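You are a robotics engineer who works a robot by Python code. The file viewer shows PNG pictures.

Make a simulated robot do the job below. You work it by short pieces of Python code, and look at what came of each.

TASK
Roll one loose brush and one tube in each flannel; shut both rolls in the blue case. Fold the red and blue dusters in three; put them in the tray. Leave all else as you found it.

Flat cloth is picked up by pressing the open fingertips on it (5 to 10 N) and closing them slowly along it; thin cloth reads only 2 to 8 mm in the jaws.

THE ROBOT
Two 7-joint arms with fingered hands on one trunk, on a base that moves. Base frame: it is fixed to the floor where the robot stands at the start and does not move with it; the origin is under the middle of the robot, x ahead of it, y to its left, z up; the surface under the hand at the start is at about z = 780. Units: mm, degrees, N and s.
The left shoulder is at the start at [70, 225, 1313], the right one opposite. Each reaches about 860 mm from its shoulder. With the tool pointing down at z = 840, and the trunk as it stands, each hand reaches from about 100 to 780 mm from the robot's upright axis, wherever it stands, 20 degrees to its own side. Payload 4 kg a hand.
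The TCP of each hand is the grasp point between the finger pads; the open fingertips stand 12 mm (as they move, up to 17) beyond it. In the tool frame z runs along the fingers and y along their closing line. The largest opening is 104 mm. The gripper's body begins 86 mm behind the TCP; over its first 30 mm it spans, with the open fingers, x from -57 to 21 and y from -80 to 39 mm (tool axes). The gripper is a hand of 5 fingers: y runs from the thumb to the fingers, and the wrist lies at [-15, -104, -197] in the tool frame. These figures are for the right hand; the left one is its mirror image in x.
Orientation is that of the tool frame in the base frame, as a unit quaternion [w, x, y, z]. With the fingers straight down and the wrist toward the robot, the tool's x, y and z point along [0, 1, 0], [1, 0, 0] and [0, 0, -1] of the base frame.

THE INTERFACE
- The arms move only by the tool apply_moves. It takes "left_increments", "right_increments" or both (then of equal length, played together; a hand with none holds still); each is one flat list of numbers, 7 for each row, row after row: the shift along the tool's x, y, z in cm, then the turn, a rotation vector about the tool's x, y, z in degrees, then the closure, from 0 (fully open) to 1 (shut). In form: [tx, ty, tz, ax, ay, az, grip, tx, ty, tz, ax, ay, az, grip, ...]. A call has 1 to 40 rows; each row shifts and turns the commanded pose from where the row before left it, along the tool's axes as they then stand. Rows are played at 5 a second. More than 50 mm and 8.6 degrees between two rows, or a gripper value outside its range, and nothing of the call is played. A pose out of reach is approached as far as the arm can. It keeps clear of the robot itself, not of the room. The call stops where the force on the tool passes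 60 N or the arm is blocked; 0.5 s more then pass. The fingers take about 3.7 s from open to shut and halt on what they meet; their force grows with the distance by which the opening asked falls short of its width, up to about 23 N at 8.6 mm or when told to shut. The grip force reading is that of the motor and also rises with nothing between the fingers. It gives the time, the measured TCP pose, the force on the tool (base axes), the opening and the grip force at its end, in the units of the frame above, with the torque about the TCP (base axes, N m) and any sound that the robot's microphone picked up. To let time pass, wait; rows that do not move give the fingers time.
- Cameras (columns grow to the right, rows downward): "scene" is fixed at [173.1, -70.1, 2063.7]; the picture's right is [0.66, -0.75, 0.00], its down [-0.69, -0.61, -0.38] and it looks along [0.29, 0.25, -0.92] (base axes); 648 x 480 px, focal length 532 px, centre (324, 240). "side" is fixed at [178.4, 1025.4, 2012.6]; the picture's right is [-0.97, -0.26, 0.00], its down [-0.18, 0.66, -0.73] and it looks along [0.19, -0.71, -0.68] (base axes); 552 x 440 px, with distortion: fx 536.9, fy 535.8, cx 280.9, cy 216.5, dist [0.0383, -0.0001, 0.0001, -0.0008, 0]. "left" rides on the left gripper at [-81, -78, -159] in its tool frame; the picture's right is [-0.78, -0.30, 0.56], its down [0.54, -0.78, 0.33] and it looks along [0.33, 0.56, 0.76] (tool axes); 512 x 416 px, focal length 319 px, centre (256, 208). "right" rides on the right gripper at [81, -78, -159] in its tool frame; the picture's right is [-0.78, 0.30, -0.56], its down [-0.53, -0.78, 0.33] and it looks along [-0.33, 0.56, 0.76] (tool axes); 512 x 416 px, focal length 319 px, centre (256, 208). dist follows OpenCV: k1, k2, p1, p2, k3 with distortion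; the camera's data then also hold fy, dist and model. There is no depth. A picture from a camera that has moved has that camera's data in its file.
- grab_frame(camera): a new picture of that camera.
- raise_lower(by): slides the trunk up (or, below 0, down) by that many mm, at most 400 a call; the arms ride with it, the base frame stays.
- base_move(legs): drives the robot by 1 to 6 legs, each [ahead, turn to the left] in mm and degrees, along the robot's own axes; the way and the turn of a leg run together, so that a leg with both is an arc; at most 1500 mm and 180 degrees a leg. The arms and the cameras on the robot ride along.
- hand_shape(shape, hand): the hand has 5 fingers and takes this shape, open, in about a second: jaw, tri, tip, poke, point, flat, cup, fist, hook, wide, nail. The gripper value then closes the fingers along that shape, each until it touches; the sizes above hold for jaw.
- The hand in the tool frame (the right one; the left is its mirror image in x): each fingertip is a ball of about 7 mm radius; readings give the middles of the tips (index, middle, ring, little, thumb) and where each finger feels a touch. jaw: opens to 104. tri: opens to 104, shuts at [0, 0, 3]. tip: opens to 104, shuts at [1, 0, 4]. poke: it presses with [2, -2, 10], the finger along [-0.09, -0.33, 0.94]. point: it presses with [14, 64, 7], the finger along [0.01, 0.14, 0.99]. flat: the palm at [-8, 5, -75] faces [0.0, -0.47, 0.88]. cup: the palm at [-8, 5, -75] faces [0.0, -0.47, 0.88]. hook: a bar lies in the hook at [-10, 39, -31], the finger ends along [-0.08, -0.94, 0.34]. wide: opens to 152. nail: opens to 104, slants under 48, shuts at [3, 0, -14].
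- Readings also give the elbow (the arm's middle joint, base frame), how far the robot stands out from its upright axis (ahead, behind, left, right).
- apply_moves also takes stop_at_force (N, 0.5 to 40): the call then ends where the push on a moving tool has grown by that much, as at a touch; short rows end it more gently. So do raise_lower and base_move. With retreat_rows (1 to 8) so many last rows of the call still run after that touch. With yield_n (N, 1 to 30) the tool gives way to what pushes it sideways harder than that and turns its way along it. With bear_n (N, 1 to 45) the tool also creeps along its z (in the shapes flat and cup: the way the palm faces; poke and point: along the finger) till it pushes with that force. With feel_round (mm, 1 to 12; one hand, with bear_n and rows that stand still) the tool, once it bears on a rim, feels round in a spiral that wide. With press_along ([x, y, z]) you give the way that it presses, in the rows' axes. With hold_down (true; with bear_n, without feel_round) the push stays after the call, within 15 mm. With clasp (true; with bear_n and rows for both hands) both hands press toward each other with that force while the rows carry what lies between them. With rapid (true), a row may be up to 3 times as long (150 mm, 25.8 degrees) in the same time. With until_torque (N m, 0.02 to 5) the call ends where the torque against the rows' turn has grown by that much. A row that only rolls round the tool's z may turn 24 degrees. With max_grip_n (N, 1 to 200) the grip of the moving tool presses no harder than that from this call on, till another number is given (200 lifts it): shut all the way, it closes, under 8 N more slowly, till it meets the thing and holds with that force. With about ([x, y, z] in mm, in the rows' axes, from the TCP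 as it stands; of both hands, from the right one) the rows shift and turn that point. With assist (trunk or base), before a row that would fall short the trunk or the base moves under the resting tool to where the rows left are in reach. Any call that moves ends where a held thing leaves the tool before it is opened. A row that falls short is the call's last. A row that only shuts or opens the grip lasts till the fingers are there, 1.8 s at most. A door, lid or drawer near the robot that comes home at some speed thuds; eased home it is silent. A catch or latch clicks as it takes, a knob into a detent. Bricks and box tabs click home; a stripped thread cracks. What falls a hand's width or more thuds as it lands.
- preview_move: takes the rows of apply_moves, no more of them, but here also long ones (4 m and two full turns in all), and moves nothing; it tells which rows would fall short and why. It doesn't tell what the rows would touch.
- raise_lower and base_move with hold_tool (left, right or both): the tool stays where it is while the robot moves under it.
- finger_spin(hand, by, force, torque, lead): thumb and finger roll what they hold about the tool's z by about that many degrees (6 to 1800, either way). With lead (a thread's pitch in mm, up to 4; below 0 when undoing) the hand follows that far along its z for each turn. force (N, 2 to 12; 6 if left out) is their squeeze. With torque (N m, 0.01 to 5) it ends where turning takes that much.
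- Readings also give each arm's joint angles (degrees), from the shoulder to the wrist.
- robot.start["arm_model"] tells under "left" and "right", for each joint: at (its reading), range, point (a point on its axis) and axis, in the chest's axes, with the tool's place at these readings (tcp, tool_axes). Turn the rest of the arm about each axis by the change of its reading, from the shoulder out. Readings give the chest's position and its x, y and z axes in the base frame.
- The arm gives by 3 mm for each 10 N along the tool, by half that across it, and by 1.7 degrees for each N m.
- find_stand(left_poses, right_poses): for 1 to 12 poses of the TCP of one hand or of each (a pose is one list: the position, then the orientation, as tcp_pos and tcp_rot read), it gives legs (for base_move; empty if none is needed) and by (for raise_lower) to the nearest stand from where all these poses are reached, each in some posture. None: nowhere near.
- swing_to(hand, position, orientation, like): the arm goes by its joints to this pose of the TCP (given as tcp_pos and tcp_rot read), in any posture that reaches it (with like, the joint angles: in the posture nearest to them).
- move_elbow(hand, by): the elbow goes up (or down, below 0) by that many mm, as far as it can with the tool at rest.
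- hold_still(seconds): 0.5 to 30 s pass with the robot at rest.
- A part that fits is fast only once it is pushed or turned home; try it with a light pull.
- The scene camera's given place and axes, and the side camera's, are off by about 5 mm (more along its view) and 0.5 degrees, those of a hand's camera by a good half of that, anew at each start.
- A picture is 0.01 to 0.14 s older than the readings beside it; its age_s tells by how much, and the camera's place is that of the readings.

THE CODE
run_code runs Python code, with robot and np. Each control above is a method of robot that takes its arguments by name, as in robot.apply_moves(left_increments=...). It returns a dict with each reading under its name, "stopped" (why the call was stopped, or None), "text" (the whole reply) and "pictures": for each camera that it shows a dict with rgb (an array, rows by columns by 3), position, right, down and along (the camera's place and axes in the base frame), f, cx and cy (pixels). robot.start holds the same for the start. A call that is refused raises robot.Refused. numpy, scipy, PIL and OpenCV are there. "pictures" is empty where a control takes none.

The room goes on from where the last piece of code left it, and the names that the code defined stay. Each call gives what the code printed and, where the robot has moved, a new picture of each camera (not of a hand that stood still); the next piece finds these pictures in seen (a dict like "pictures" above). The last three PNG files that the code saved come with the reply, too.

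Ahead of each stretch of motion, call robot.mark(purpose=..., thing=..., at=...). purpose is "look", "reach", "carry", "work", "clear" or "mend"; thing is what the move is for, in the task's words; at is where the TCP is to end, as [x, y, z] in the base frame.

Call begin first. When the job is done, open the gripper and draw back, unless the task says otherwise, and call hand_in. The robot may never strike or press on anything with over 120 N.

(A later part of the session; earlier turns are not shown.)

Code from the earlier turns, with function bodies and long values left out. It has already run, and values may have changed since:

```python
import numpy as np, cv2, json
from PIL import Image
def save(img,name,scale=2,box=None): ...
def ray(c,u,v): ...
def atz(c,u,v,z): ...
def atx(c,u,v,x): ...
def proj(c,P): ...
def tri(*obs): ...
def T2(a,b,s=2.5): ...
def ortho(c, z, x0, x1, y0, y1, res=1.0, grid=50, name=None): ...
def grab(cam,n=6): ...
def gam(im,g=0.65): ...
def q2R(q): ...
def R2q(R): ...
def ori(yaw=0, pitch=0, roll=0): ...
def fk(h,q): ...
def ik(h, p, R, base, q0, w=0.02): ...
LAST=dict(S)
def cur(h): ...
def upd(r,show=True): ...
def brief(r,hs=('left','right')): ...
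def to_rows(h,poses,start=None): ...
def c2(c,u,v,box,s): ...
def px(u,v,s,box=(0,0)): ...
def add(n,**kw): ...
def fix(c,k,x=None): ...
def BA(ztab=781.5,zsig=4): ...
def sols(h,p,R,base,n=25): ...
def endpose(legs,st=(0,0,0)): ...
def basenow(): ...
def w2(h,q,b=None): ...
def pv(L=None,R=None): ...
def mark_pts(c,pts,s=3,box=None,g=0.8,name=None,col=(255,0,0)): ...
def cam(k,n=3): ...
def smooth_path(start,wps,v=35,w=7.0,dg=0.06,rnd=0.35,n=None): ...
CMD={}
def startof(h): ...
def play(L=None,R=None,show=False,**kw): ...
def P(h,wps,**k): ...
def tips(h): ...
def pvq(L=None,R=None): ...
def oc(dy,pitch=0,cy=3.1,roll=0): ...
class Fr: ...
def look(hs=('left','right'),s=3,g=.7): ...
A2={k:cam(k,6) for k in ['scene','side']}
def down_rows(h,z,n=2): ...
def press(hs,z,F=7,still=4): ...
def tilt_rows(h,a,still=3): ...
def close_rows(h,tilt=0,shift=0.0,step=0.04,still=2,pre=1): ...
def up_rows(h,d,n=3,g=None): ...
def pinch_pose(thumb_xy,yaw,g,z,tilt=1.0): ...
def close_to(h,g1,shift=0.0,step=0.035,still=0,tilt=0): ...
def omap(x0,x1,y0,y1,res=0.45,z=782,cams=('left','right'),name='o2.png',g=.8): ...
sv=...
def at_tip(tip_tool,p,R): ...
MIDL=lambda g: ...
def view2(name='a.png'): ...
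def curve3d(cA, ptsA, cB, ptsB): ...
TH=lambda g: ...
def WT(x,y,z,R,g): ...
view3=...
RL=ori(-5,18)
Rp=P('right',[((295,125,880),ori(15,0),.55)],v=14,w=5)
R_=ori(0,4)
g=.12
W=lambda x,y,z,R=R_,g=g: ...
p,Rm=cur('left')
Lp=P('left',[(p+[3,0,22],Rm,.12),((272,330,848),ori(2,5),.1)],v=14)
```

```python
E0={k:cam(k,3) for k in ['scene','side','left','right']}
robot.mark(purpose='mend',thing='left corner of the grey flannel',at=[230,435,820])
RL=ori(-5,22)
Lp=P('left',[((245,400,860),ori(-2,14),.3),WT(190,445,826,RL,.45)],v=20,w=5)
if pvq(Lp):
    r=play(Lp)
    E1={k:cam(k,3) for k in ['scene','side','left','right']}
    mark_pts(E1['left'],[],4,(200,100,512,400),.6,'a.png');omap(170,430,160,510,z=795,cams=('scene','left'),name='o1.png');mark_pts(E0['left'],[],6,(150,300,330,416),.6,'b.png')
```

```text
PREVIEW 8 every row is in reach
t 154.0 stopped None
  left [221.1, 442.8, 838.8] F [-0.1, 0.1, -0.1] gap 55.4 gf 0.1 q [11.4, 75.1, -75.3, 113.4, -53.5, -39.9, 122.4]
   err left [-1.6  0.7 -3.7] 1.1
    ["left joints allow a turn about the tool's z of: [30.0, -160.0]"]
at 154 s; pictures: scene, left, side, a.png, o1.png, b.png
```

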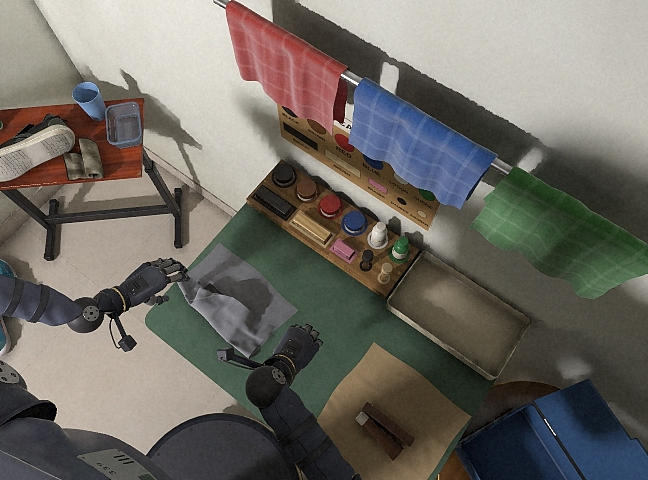

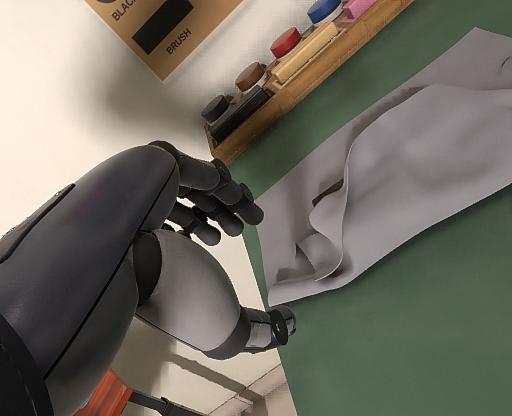

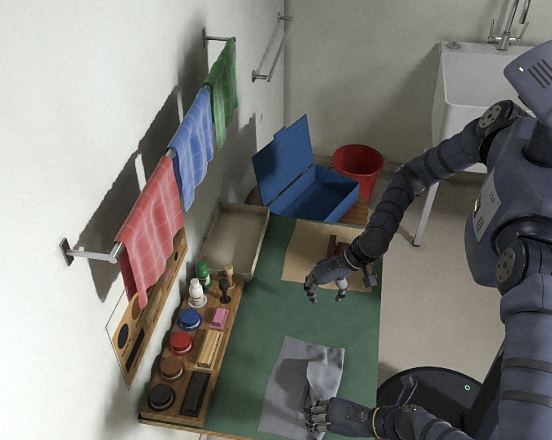

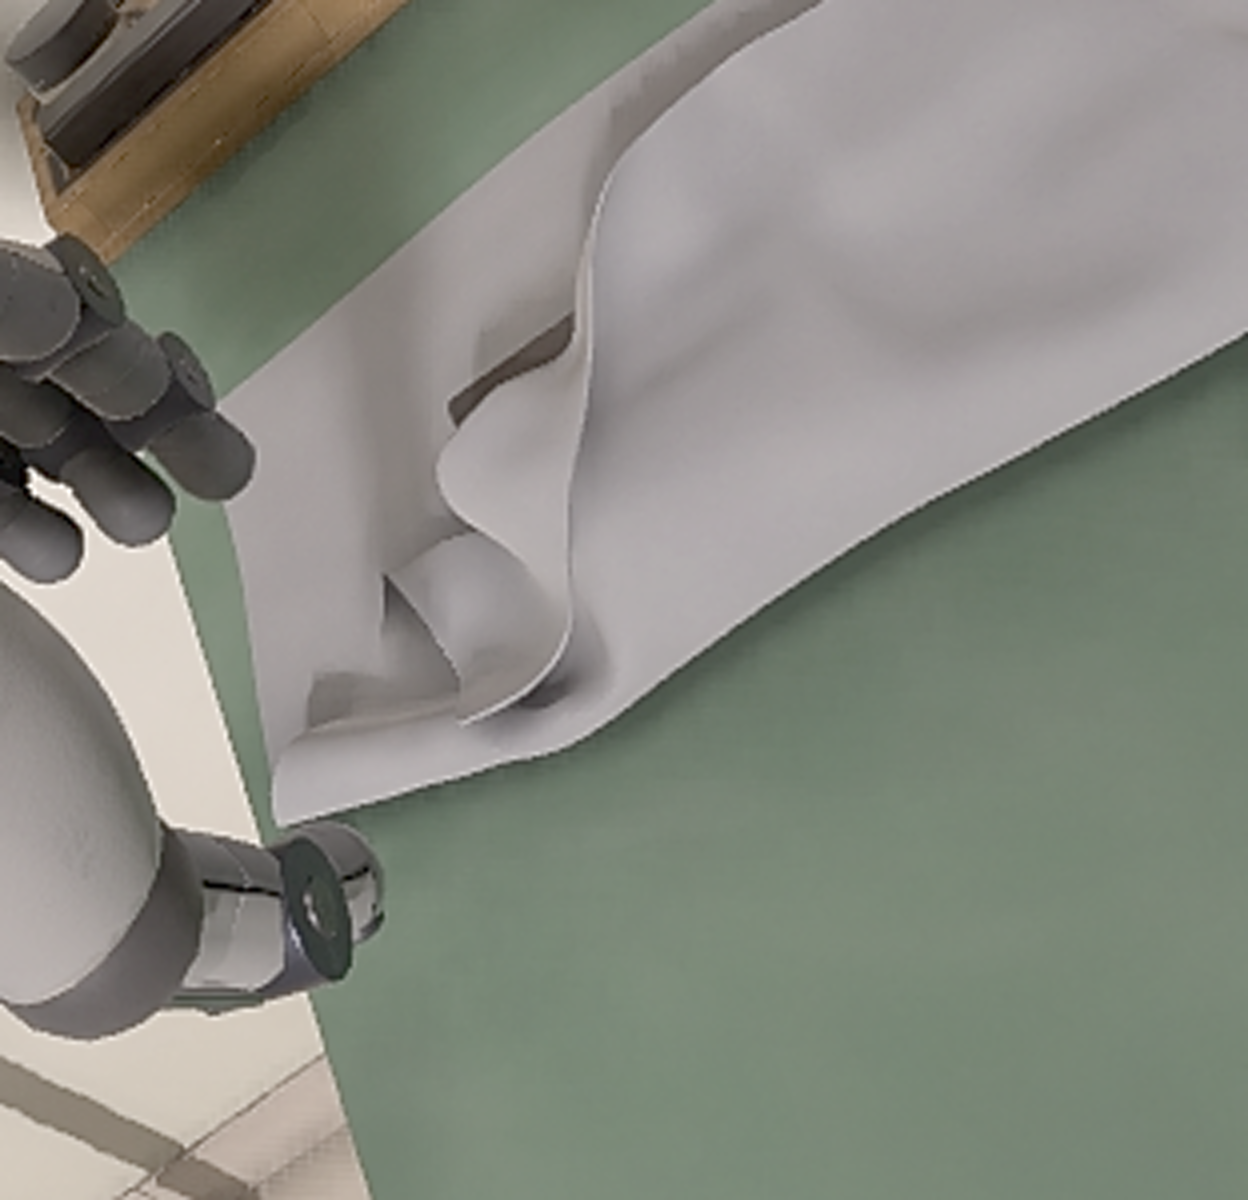

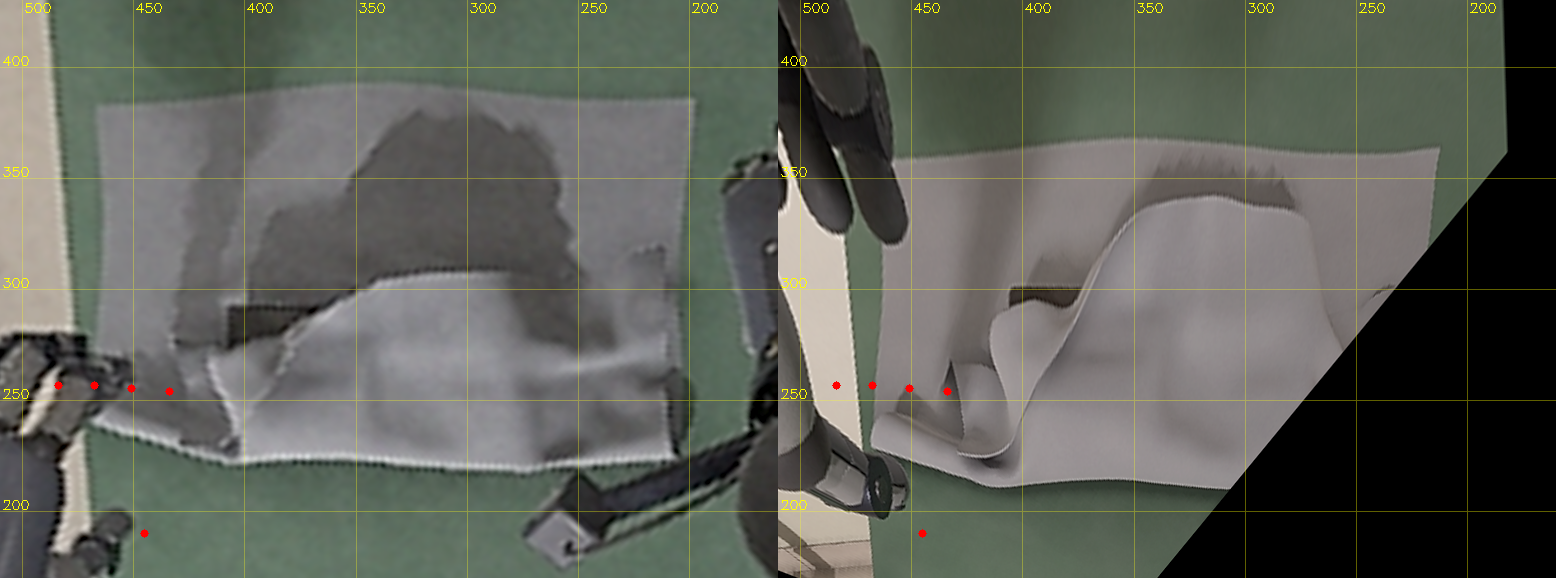

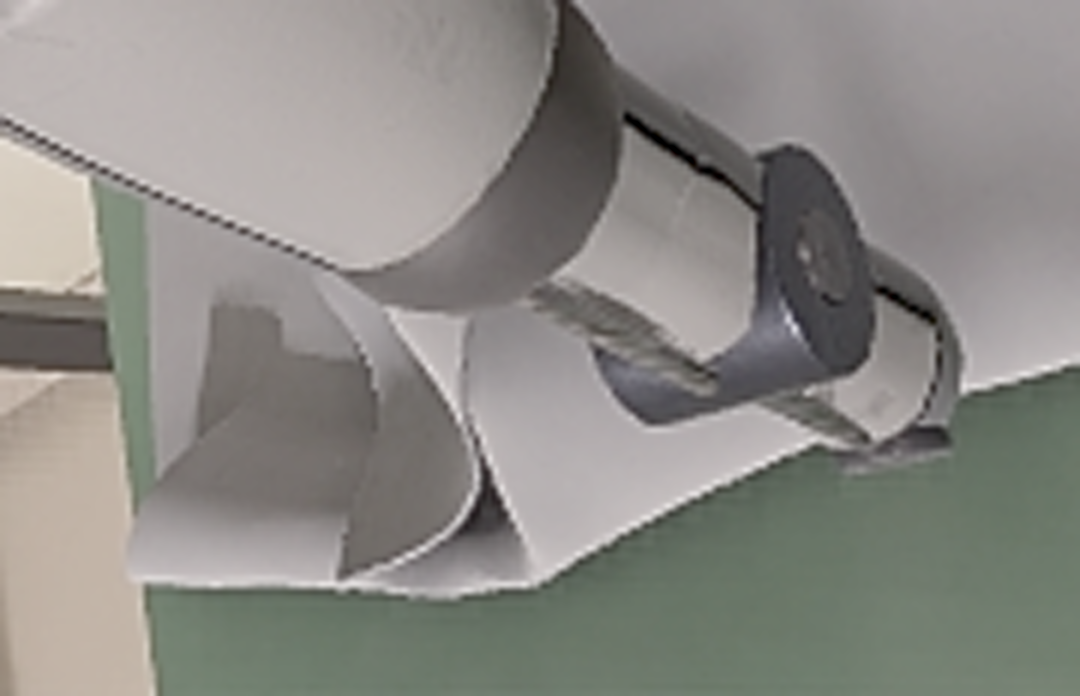

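```python
CMD.pop('left',None)
e0=lambda u,v:px(u,v,6,(150,300));e1=lambda u,v:px(u,v,4,(200,100))
print('corner',tri((E0['left'],*e0(340,578)),(E1['left'],*e1(462,724))))
for p,e in curve3d(E1['left'],[e1(*p) for p in [(510,700),(550,668),(572,620),(568,540)]],E0['left'],[e0(*p) for p in [(340,578),(420,548),(465,505),(478,470),(460,410),(420,350),(385,305)]]): print(p,e)
print('side fold tip',tri((E0['left'],*e0(215,440)),(E1['left'],*e1(305,735))))
print('near fold end',tri((E0['left'],*e0(130,578)),(E1['left'],*e1(277,825))))
f0=lambda u,v:px(u,v,2.2,(150,30))
for p,e in curve3d(E1['left'],[e1(*p) for p in [(590,250),(620,160),(720,65),(820,0)]],E0['left'],[f0(*p) for p in [(195,560),(215,510),(260,457),(330,412),(410,378),(460,384),(510,368)]]): print(p,e)
```

```text
corner (array([225.5, 429.1, 796.5]), [0.7, 0.7])
[226.3 420.2 793.3] [0.0, 0.0]
[230.4 412.6 790.2] [0.3, 0.3]
[226.1 403.6 802.5] [0.8, 0.8]
[220.3 394.4 822.5] [0.0, 0.0]
side fold tip (array([252. , 461.9, 785. ]), [1.4, 1.4])
near fold end (array([237.2, 473.5, 788. ]), [1.5, 1.5])
[297.9 364.2 806.9] [0.0, 0.0]
[281.7 352.3 830.1] [0.0, 0.0]
[300.9 326.4 821.1] [0.0, 0.0]
[304.1 305.4 817.2] [0.1, 0.1]
at 154 s; pictures: none, as the robot has not moved
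```

```python
RL=ori(-8,27)
Lp=P('left',[WT(200,432,800,RL,.5),WT(210,428,789.5,RL,.5)],v=12,w=5)
Lp+=smooth_path(Lp[-1],[WT(231,426,789.5,RL,.5),WT(237,425,799,RL,.5)],v=7)
if pvq(Lp):
    r=play(Lp);print(tips('left'))
    mark_pts(cam('left',2),[],4,(200,140,480,416),.6,'a.png')
```

```text
PREVIEW 12 every row is in reach
t 156.7 stopped None
  left [265.4, 420.6, 818.0] F [-1.2, 1.5, -1.6] gap 52.2 gf 0.1 q [12.5, 66.2, -73.2, 103.9, -63.1, -37.9, 126.4]
   err left [-0.3 -0.4  0.9] 0.3
    ["left joints allow a turn about the tool's z of: [90.0, -200.0]"]
[[295.5 410.5 829.8]
 [297.3 426.5 828.9]
 [299.2 444.1 833.9]
 [297.6 459.1 845.1]
 [236.6 424.6 799.5]]
at 157 s; pictures: scene, left, side, a.png
```

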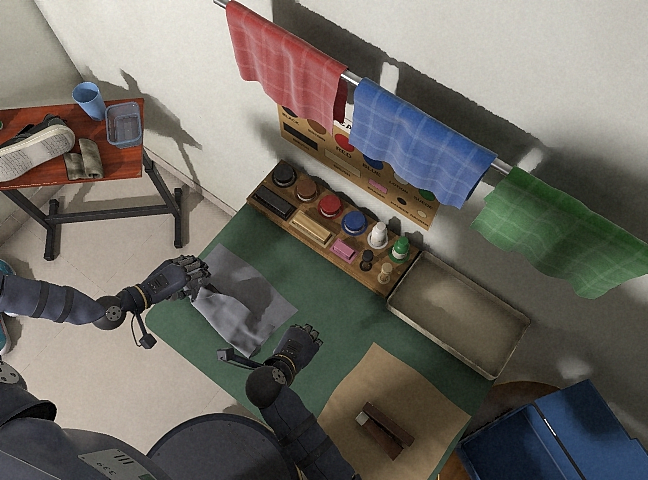

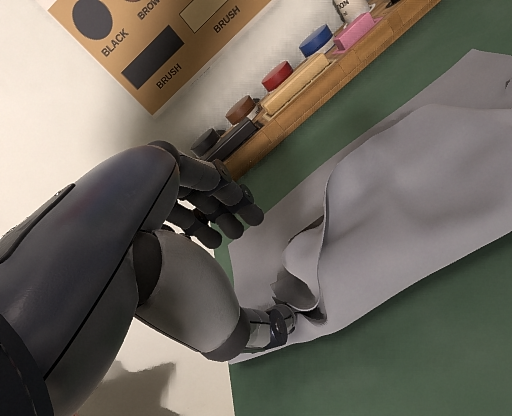

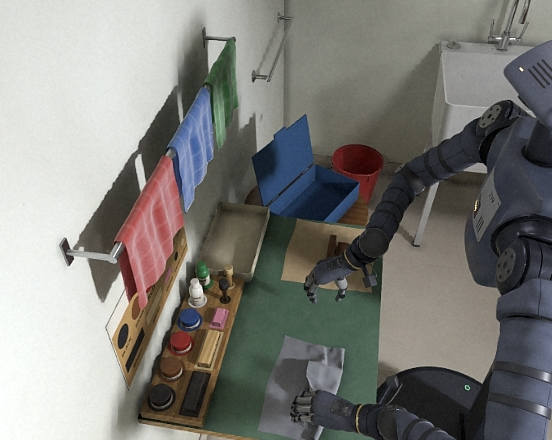

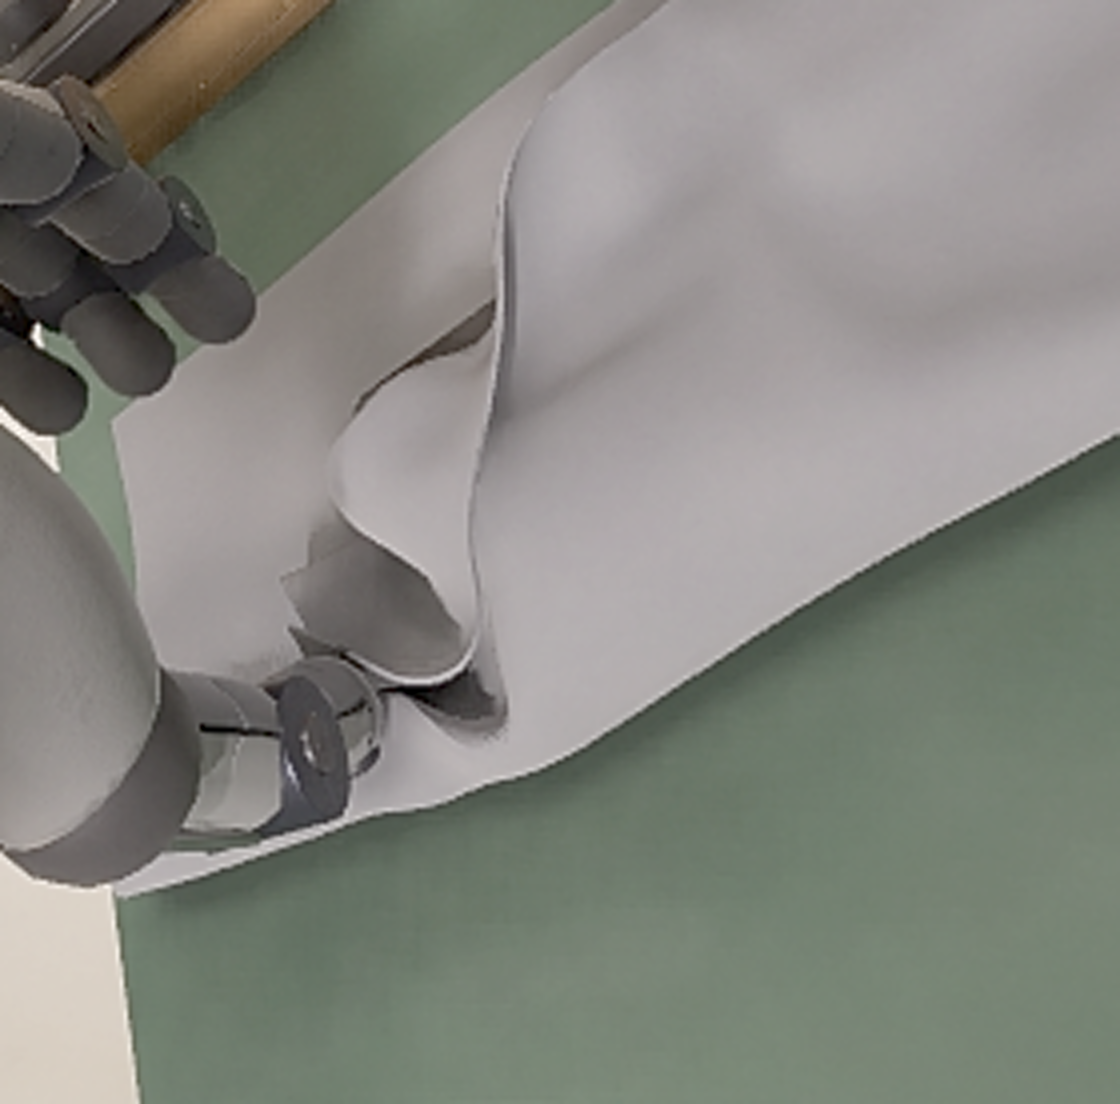

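```python
Lp=[WT(241,422,800,RL,.55),WT(244,421,801,RL,.6)]+[WT(244,421,801.5,RL,g) for g in np.linspace(.65,1,8)]
r=play(Lp+[Lp[-1]]*3)
Lp=P('left',[((262,432,835),ori(-5,12),1)],v=8,w=4)
r=play(Lp)
mark_pts(cam('left',2),[],4,(200,140,480,416),.6,'a.png');
```

```text
t 160.2 stopped stopped in row 13 (left hand): the held thing left the tool; the commanded pose is now the measured one
  left [250.2, 420.4, 807.7] F [0.8, 1.0, -0.1] gap 0.0 gf 0.1 q [11.8, 65.9, -75.5, 103.1, -66.4, -40.1, 129.3]
   err left [ 0.5  0.2 -0.1] 0.3
    ['left_mean force: [0.85, 1.0, -0.12]', 'right_mean force: [-1.47, 1.53, -1.41]', "left joints allow a turn about the tool's z of: [90.0, -200.0]", 'stopped in row 13 (left hand): the held thing left the tool; the commanded pose is now the measured one']
t 162.0 stopped None
  left [262.0, 431.7, 835.3] F [-1.3, 1.6, -0.8] gap 0.0 gf 2.8 q [25.5, 71.3, -79.1, 111.9, -21.6, -34.5, 97.2]
   err left [ 0.  -0.3  0.3] 0.2
    ["left joints allow a turn about the tool's z of: [300.0, -140.0]"]
at 162 s; pictures: scene, left, side, a.png
```

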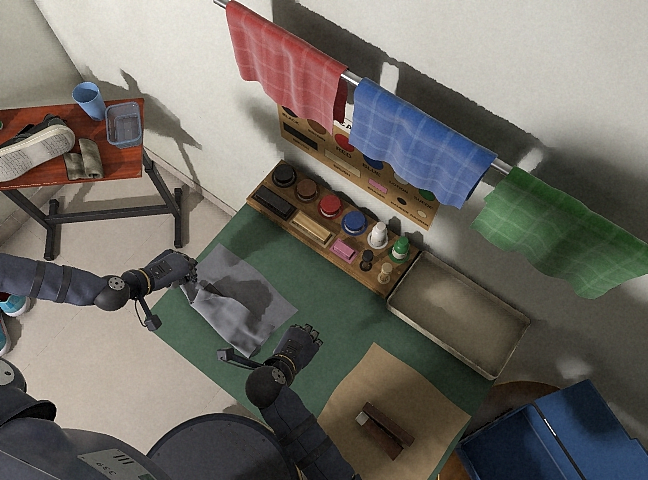

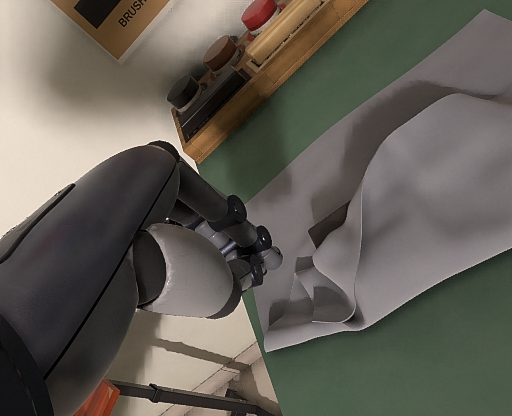

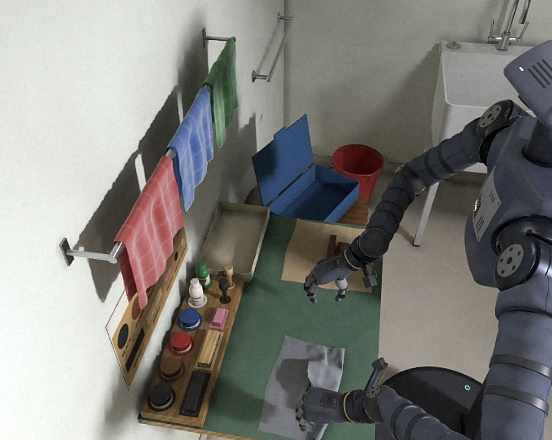

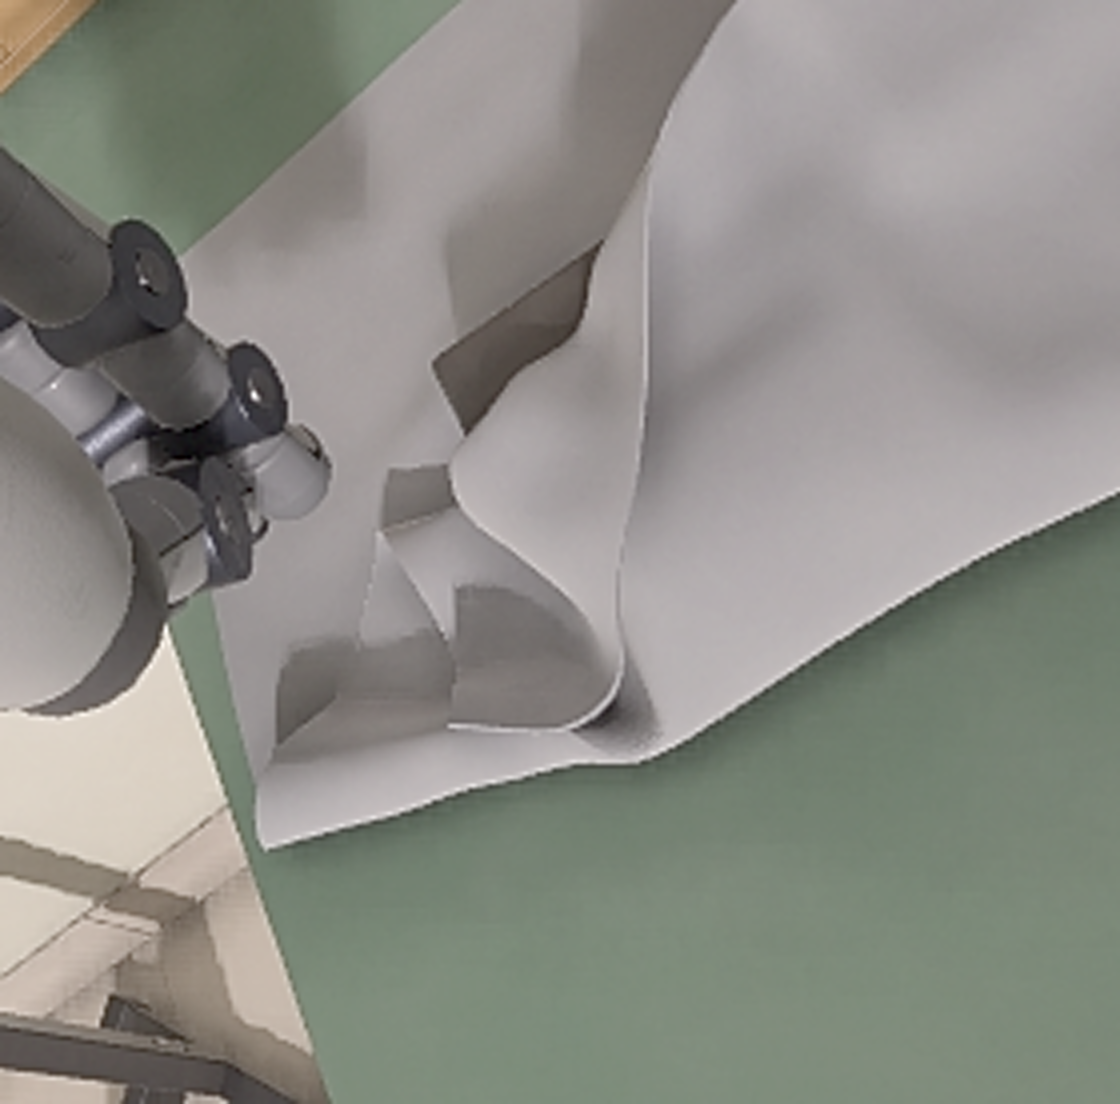

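```python
view3()
```

```text
at 162 s; pictures: a.png
```

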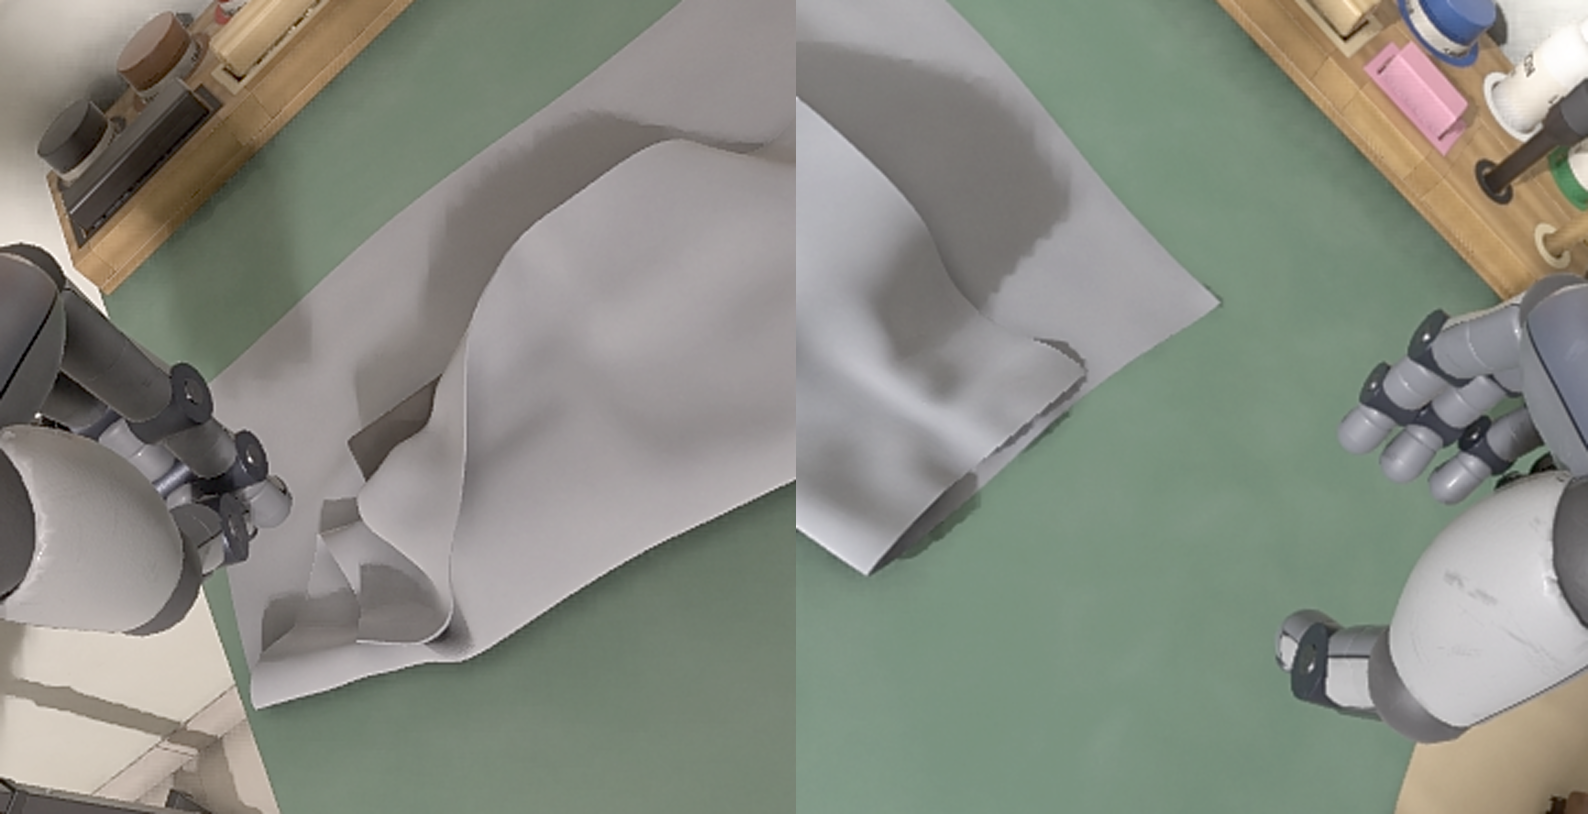

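```python
S=cam('scene',4); D=cam('side',4)
save(S['rgb'],'s.png',2); save(D['rgb'],'d.png',2)
```

```text
at 162 s; pictures: s.png, d.png
```

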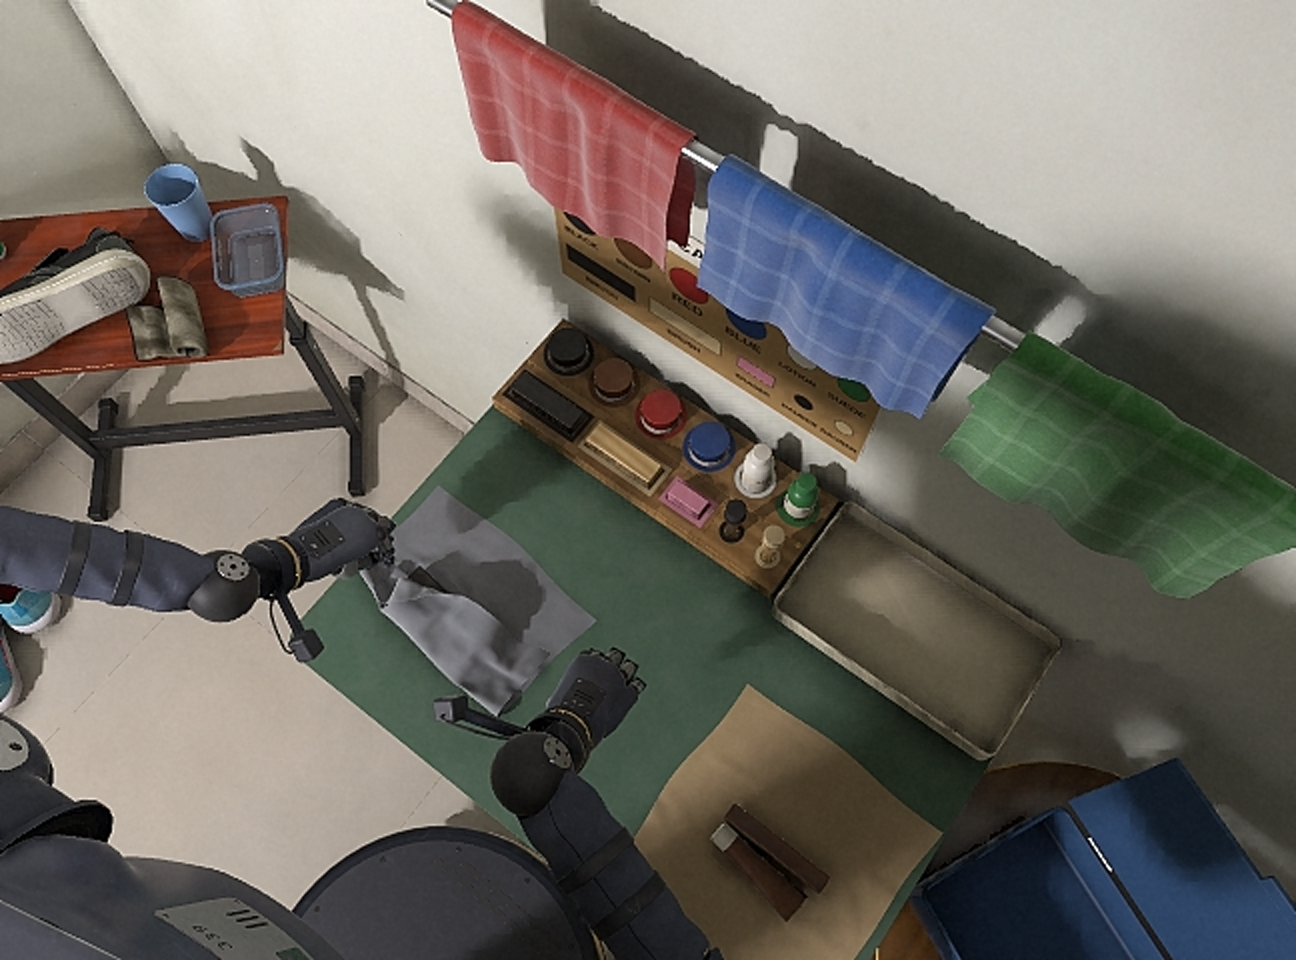

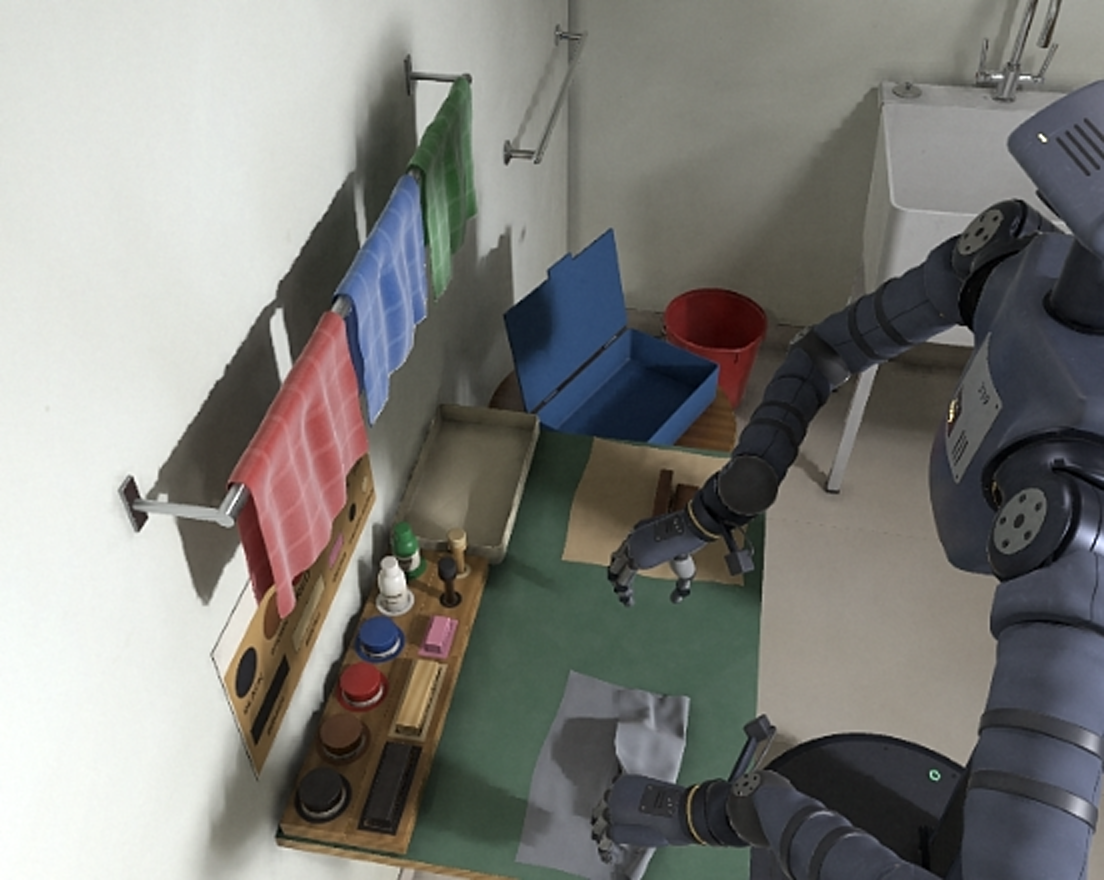

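```python
sc,sd=A2['scene'],A2['side']
def t2(a,b):
    return tri((sc,*px(*a,6,(440,340))),(sd,*b))
print('lid top-left',t2((888,237),px(155,403,7,(230,100))))
print('hinge-left',t2((567,365),px(240,745,7,(230,100))))
print('tab left',t2((1150,600),px(310,268,7,(230,100))),t2((1180,590),px(310,248,7,(230,100))))
save(gam(sd['rgb'],.7),'a.png',8,(235,100,385,235))
save(gam(sc['rgb'],.7),'b.png',6,(440,340,648,480))
```

```text
lid top-left (array([ 655.3, -378.3,  914.9]), [0.5, 0.5])
hinge-left (array([ 611.9, -362.2,  714.8]), [0.9, 0.9])
tab left (array([ 610.3, -503.7,  917.8]), [1.8, 1.8]) (array([ 612.4, -504.5,  930.2]), [0.4, 0.4])
at 162 s; pictures: a.png, b.png
```

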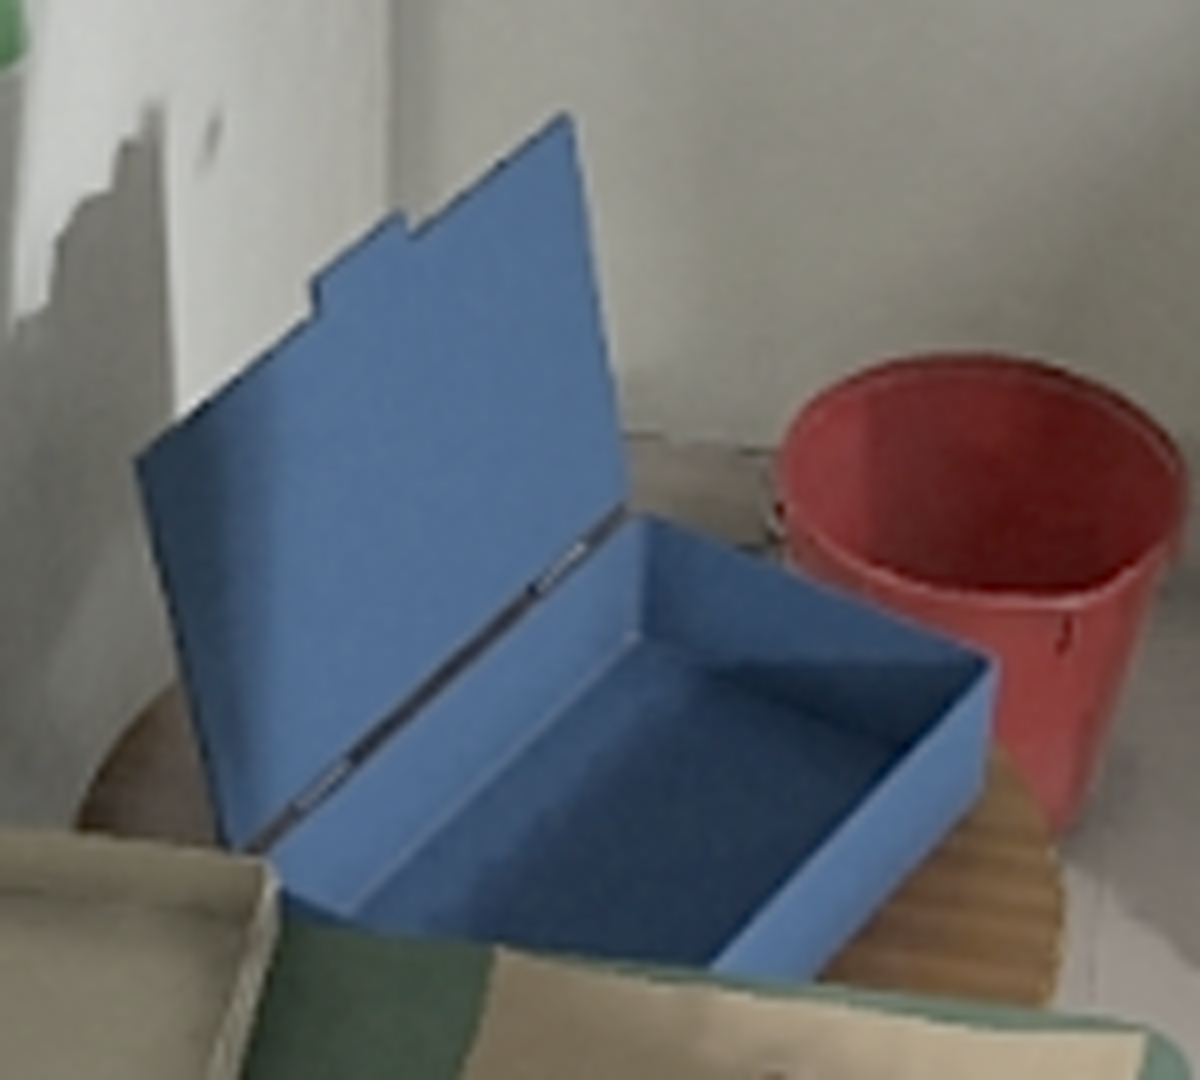

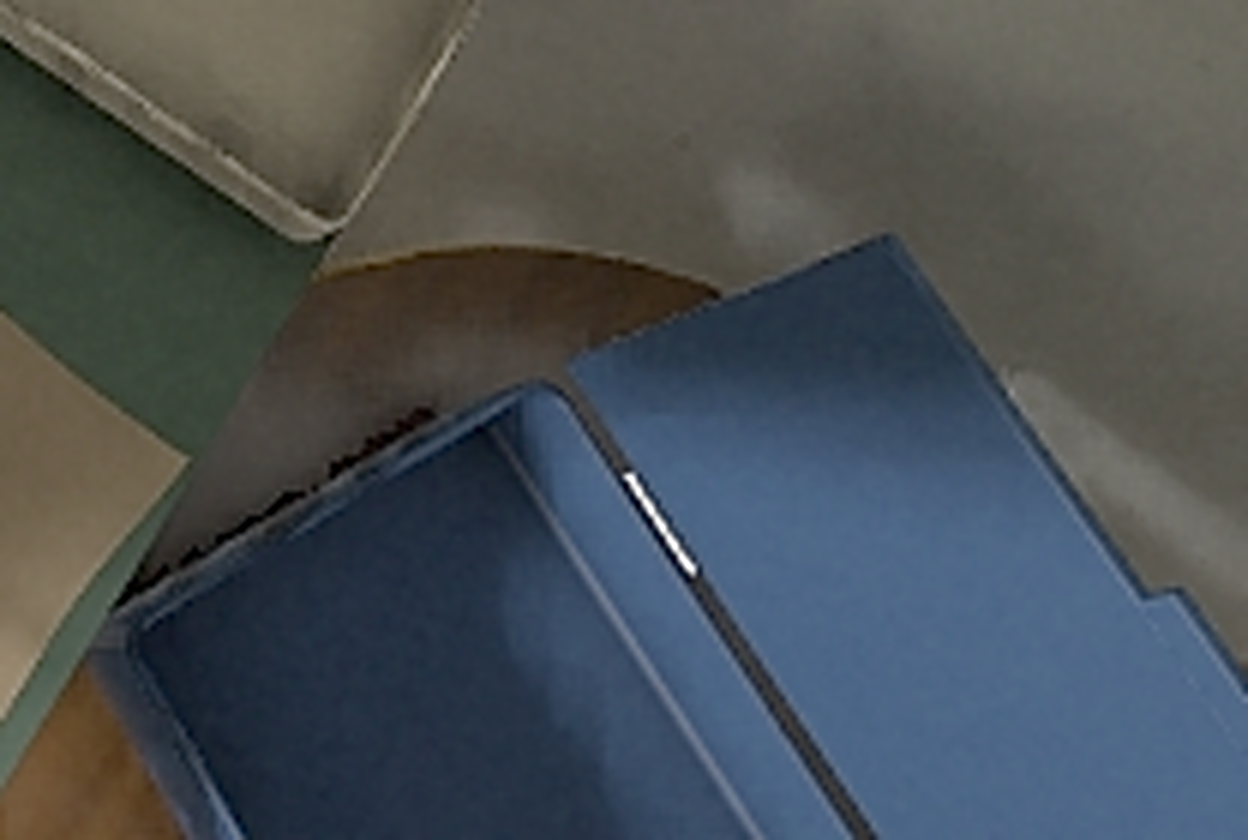

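```python
f=lambda u,v:px(u,v,8,(235,100)); g_=lambda u,v:px(u,v,6,(440,340))
for z in (712,716):
    print('z',z)
    print(' rim back-right',atz(sd,*f(643,512),z),'front-right',atz(sd,*f(998,657),z),'front rim pt',atz(sd,*f(712,970),z))
    print(' rim back-left',atz(sc,*g_(545,382),z),'front-left',atz(sc,*g_(85,652),z),'front pt',atz(sc,*g_(183,838),z))
print('lid top-right',atz(sd,*f(570,112),915),'tab right',atz(sd,*f(402,208),930))
for z in (610,620,630,640): print(z,'floor back-right',atz(sd,*f(637,633),z),'back-left',atz(sc,*g_(488,428),z),'bottom fr',atz(sd,*f(985,785),z))
```

```text
z 712
 rim back-right [ 488.  -661.6  712. ] front-right [ 299.7 -593.1  712. ] front rim pt [ 388.1 -343.8  712. ]
 rim back-left [ 600.4 -359.8  712. ] front-left [ 396.4 -281.2  712. ] front pt [ 367.6 -348.3  712. ]
z 716
 rim back-right [ 487.  -656.5  716. ] front-right [ 299.4 -588.1  716. ] front rim pt [ 387.5 -339.6  716. ]
 rim back-left [ 599.1 -358.9  716. ] front-left [ 395.7 -280.6  716. ] front pt [ 367.  -347.4  716. ]
lid top-right [ 539.  -693.9  915. ] tab right [ 589.7 -572.6  930. ]
610 floor back-right [ 493.3 -692.   610. ] back-left [ 600.8 -373.9  610. ] bottom fr [ 300.  -618.1  610. ]
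620 floor back-right [ 491.1 -679.7  620. ] back-left [ 597.8 -371.8  620. ] bottom fr [ 299.1 -606.4  620. ]
630 floor back-right [ 488.8 -667.5  630. ] back-left [ 594.8 -369.7  630. ] bottom fr [ 298.3 -594.7  630. ]
640 floor back-right [ 486.6 -655.2  640. ] back-left [ 591.8 -367.6  640. ] bottom fr [ 297.4 -582.9  640. ]
at 162 s; pictures: none, as the robot has not moved
```

```python
CL=cam('left',3);CR=cam('right',3)
ims=[gam(ortho(c,795,180,420,170,500,0.6),.7) for c in (CL,S,D)]
Image.fromarray(np.hstack(ims)).save('a.png')
save(gam(CL['rgb'],.6),'b.png',3)
print(LAST['left_joint angles'],LAST['right_joint angles'])
for j in robot.start['arm_model']['left']['joints'] if 'joints' in robot.start['arm_model']['left'] else []: print(j)
print(robot.start['arm_model']['left'].keys() if hasattr(robot.start['arm_model']['left'],'keys') else robot.start['arm_model']['left'])
```

```text
[25.5, 71.3, -79.1, 111.9, -21.6, -34.5, 97.2] [33.3, 22.0, -73.7, 109.7, 4.5, -81.3, 65.7]
dict_keys(['at', 'range', 'point', 'axis', 'slides', 'tcp', 'tool_axes'])
at 162 s; pictures: a.png, b.png
```

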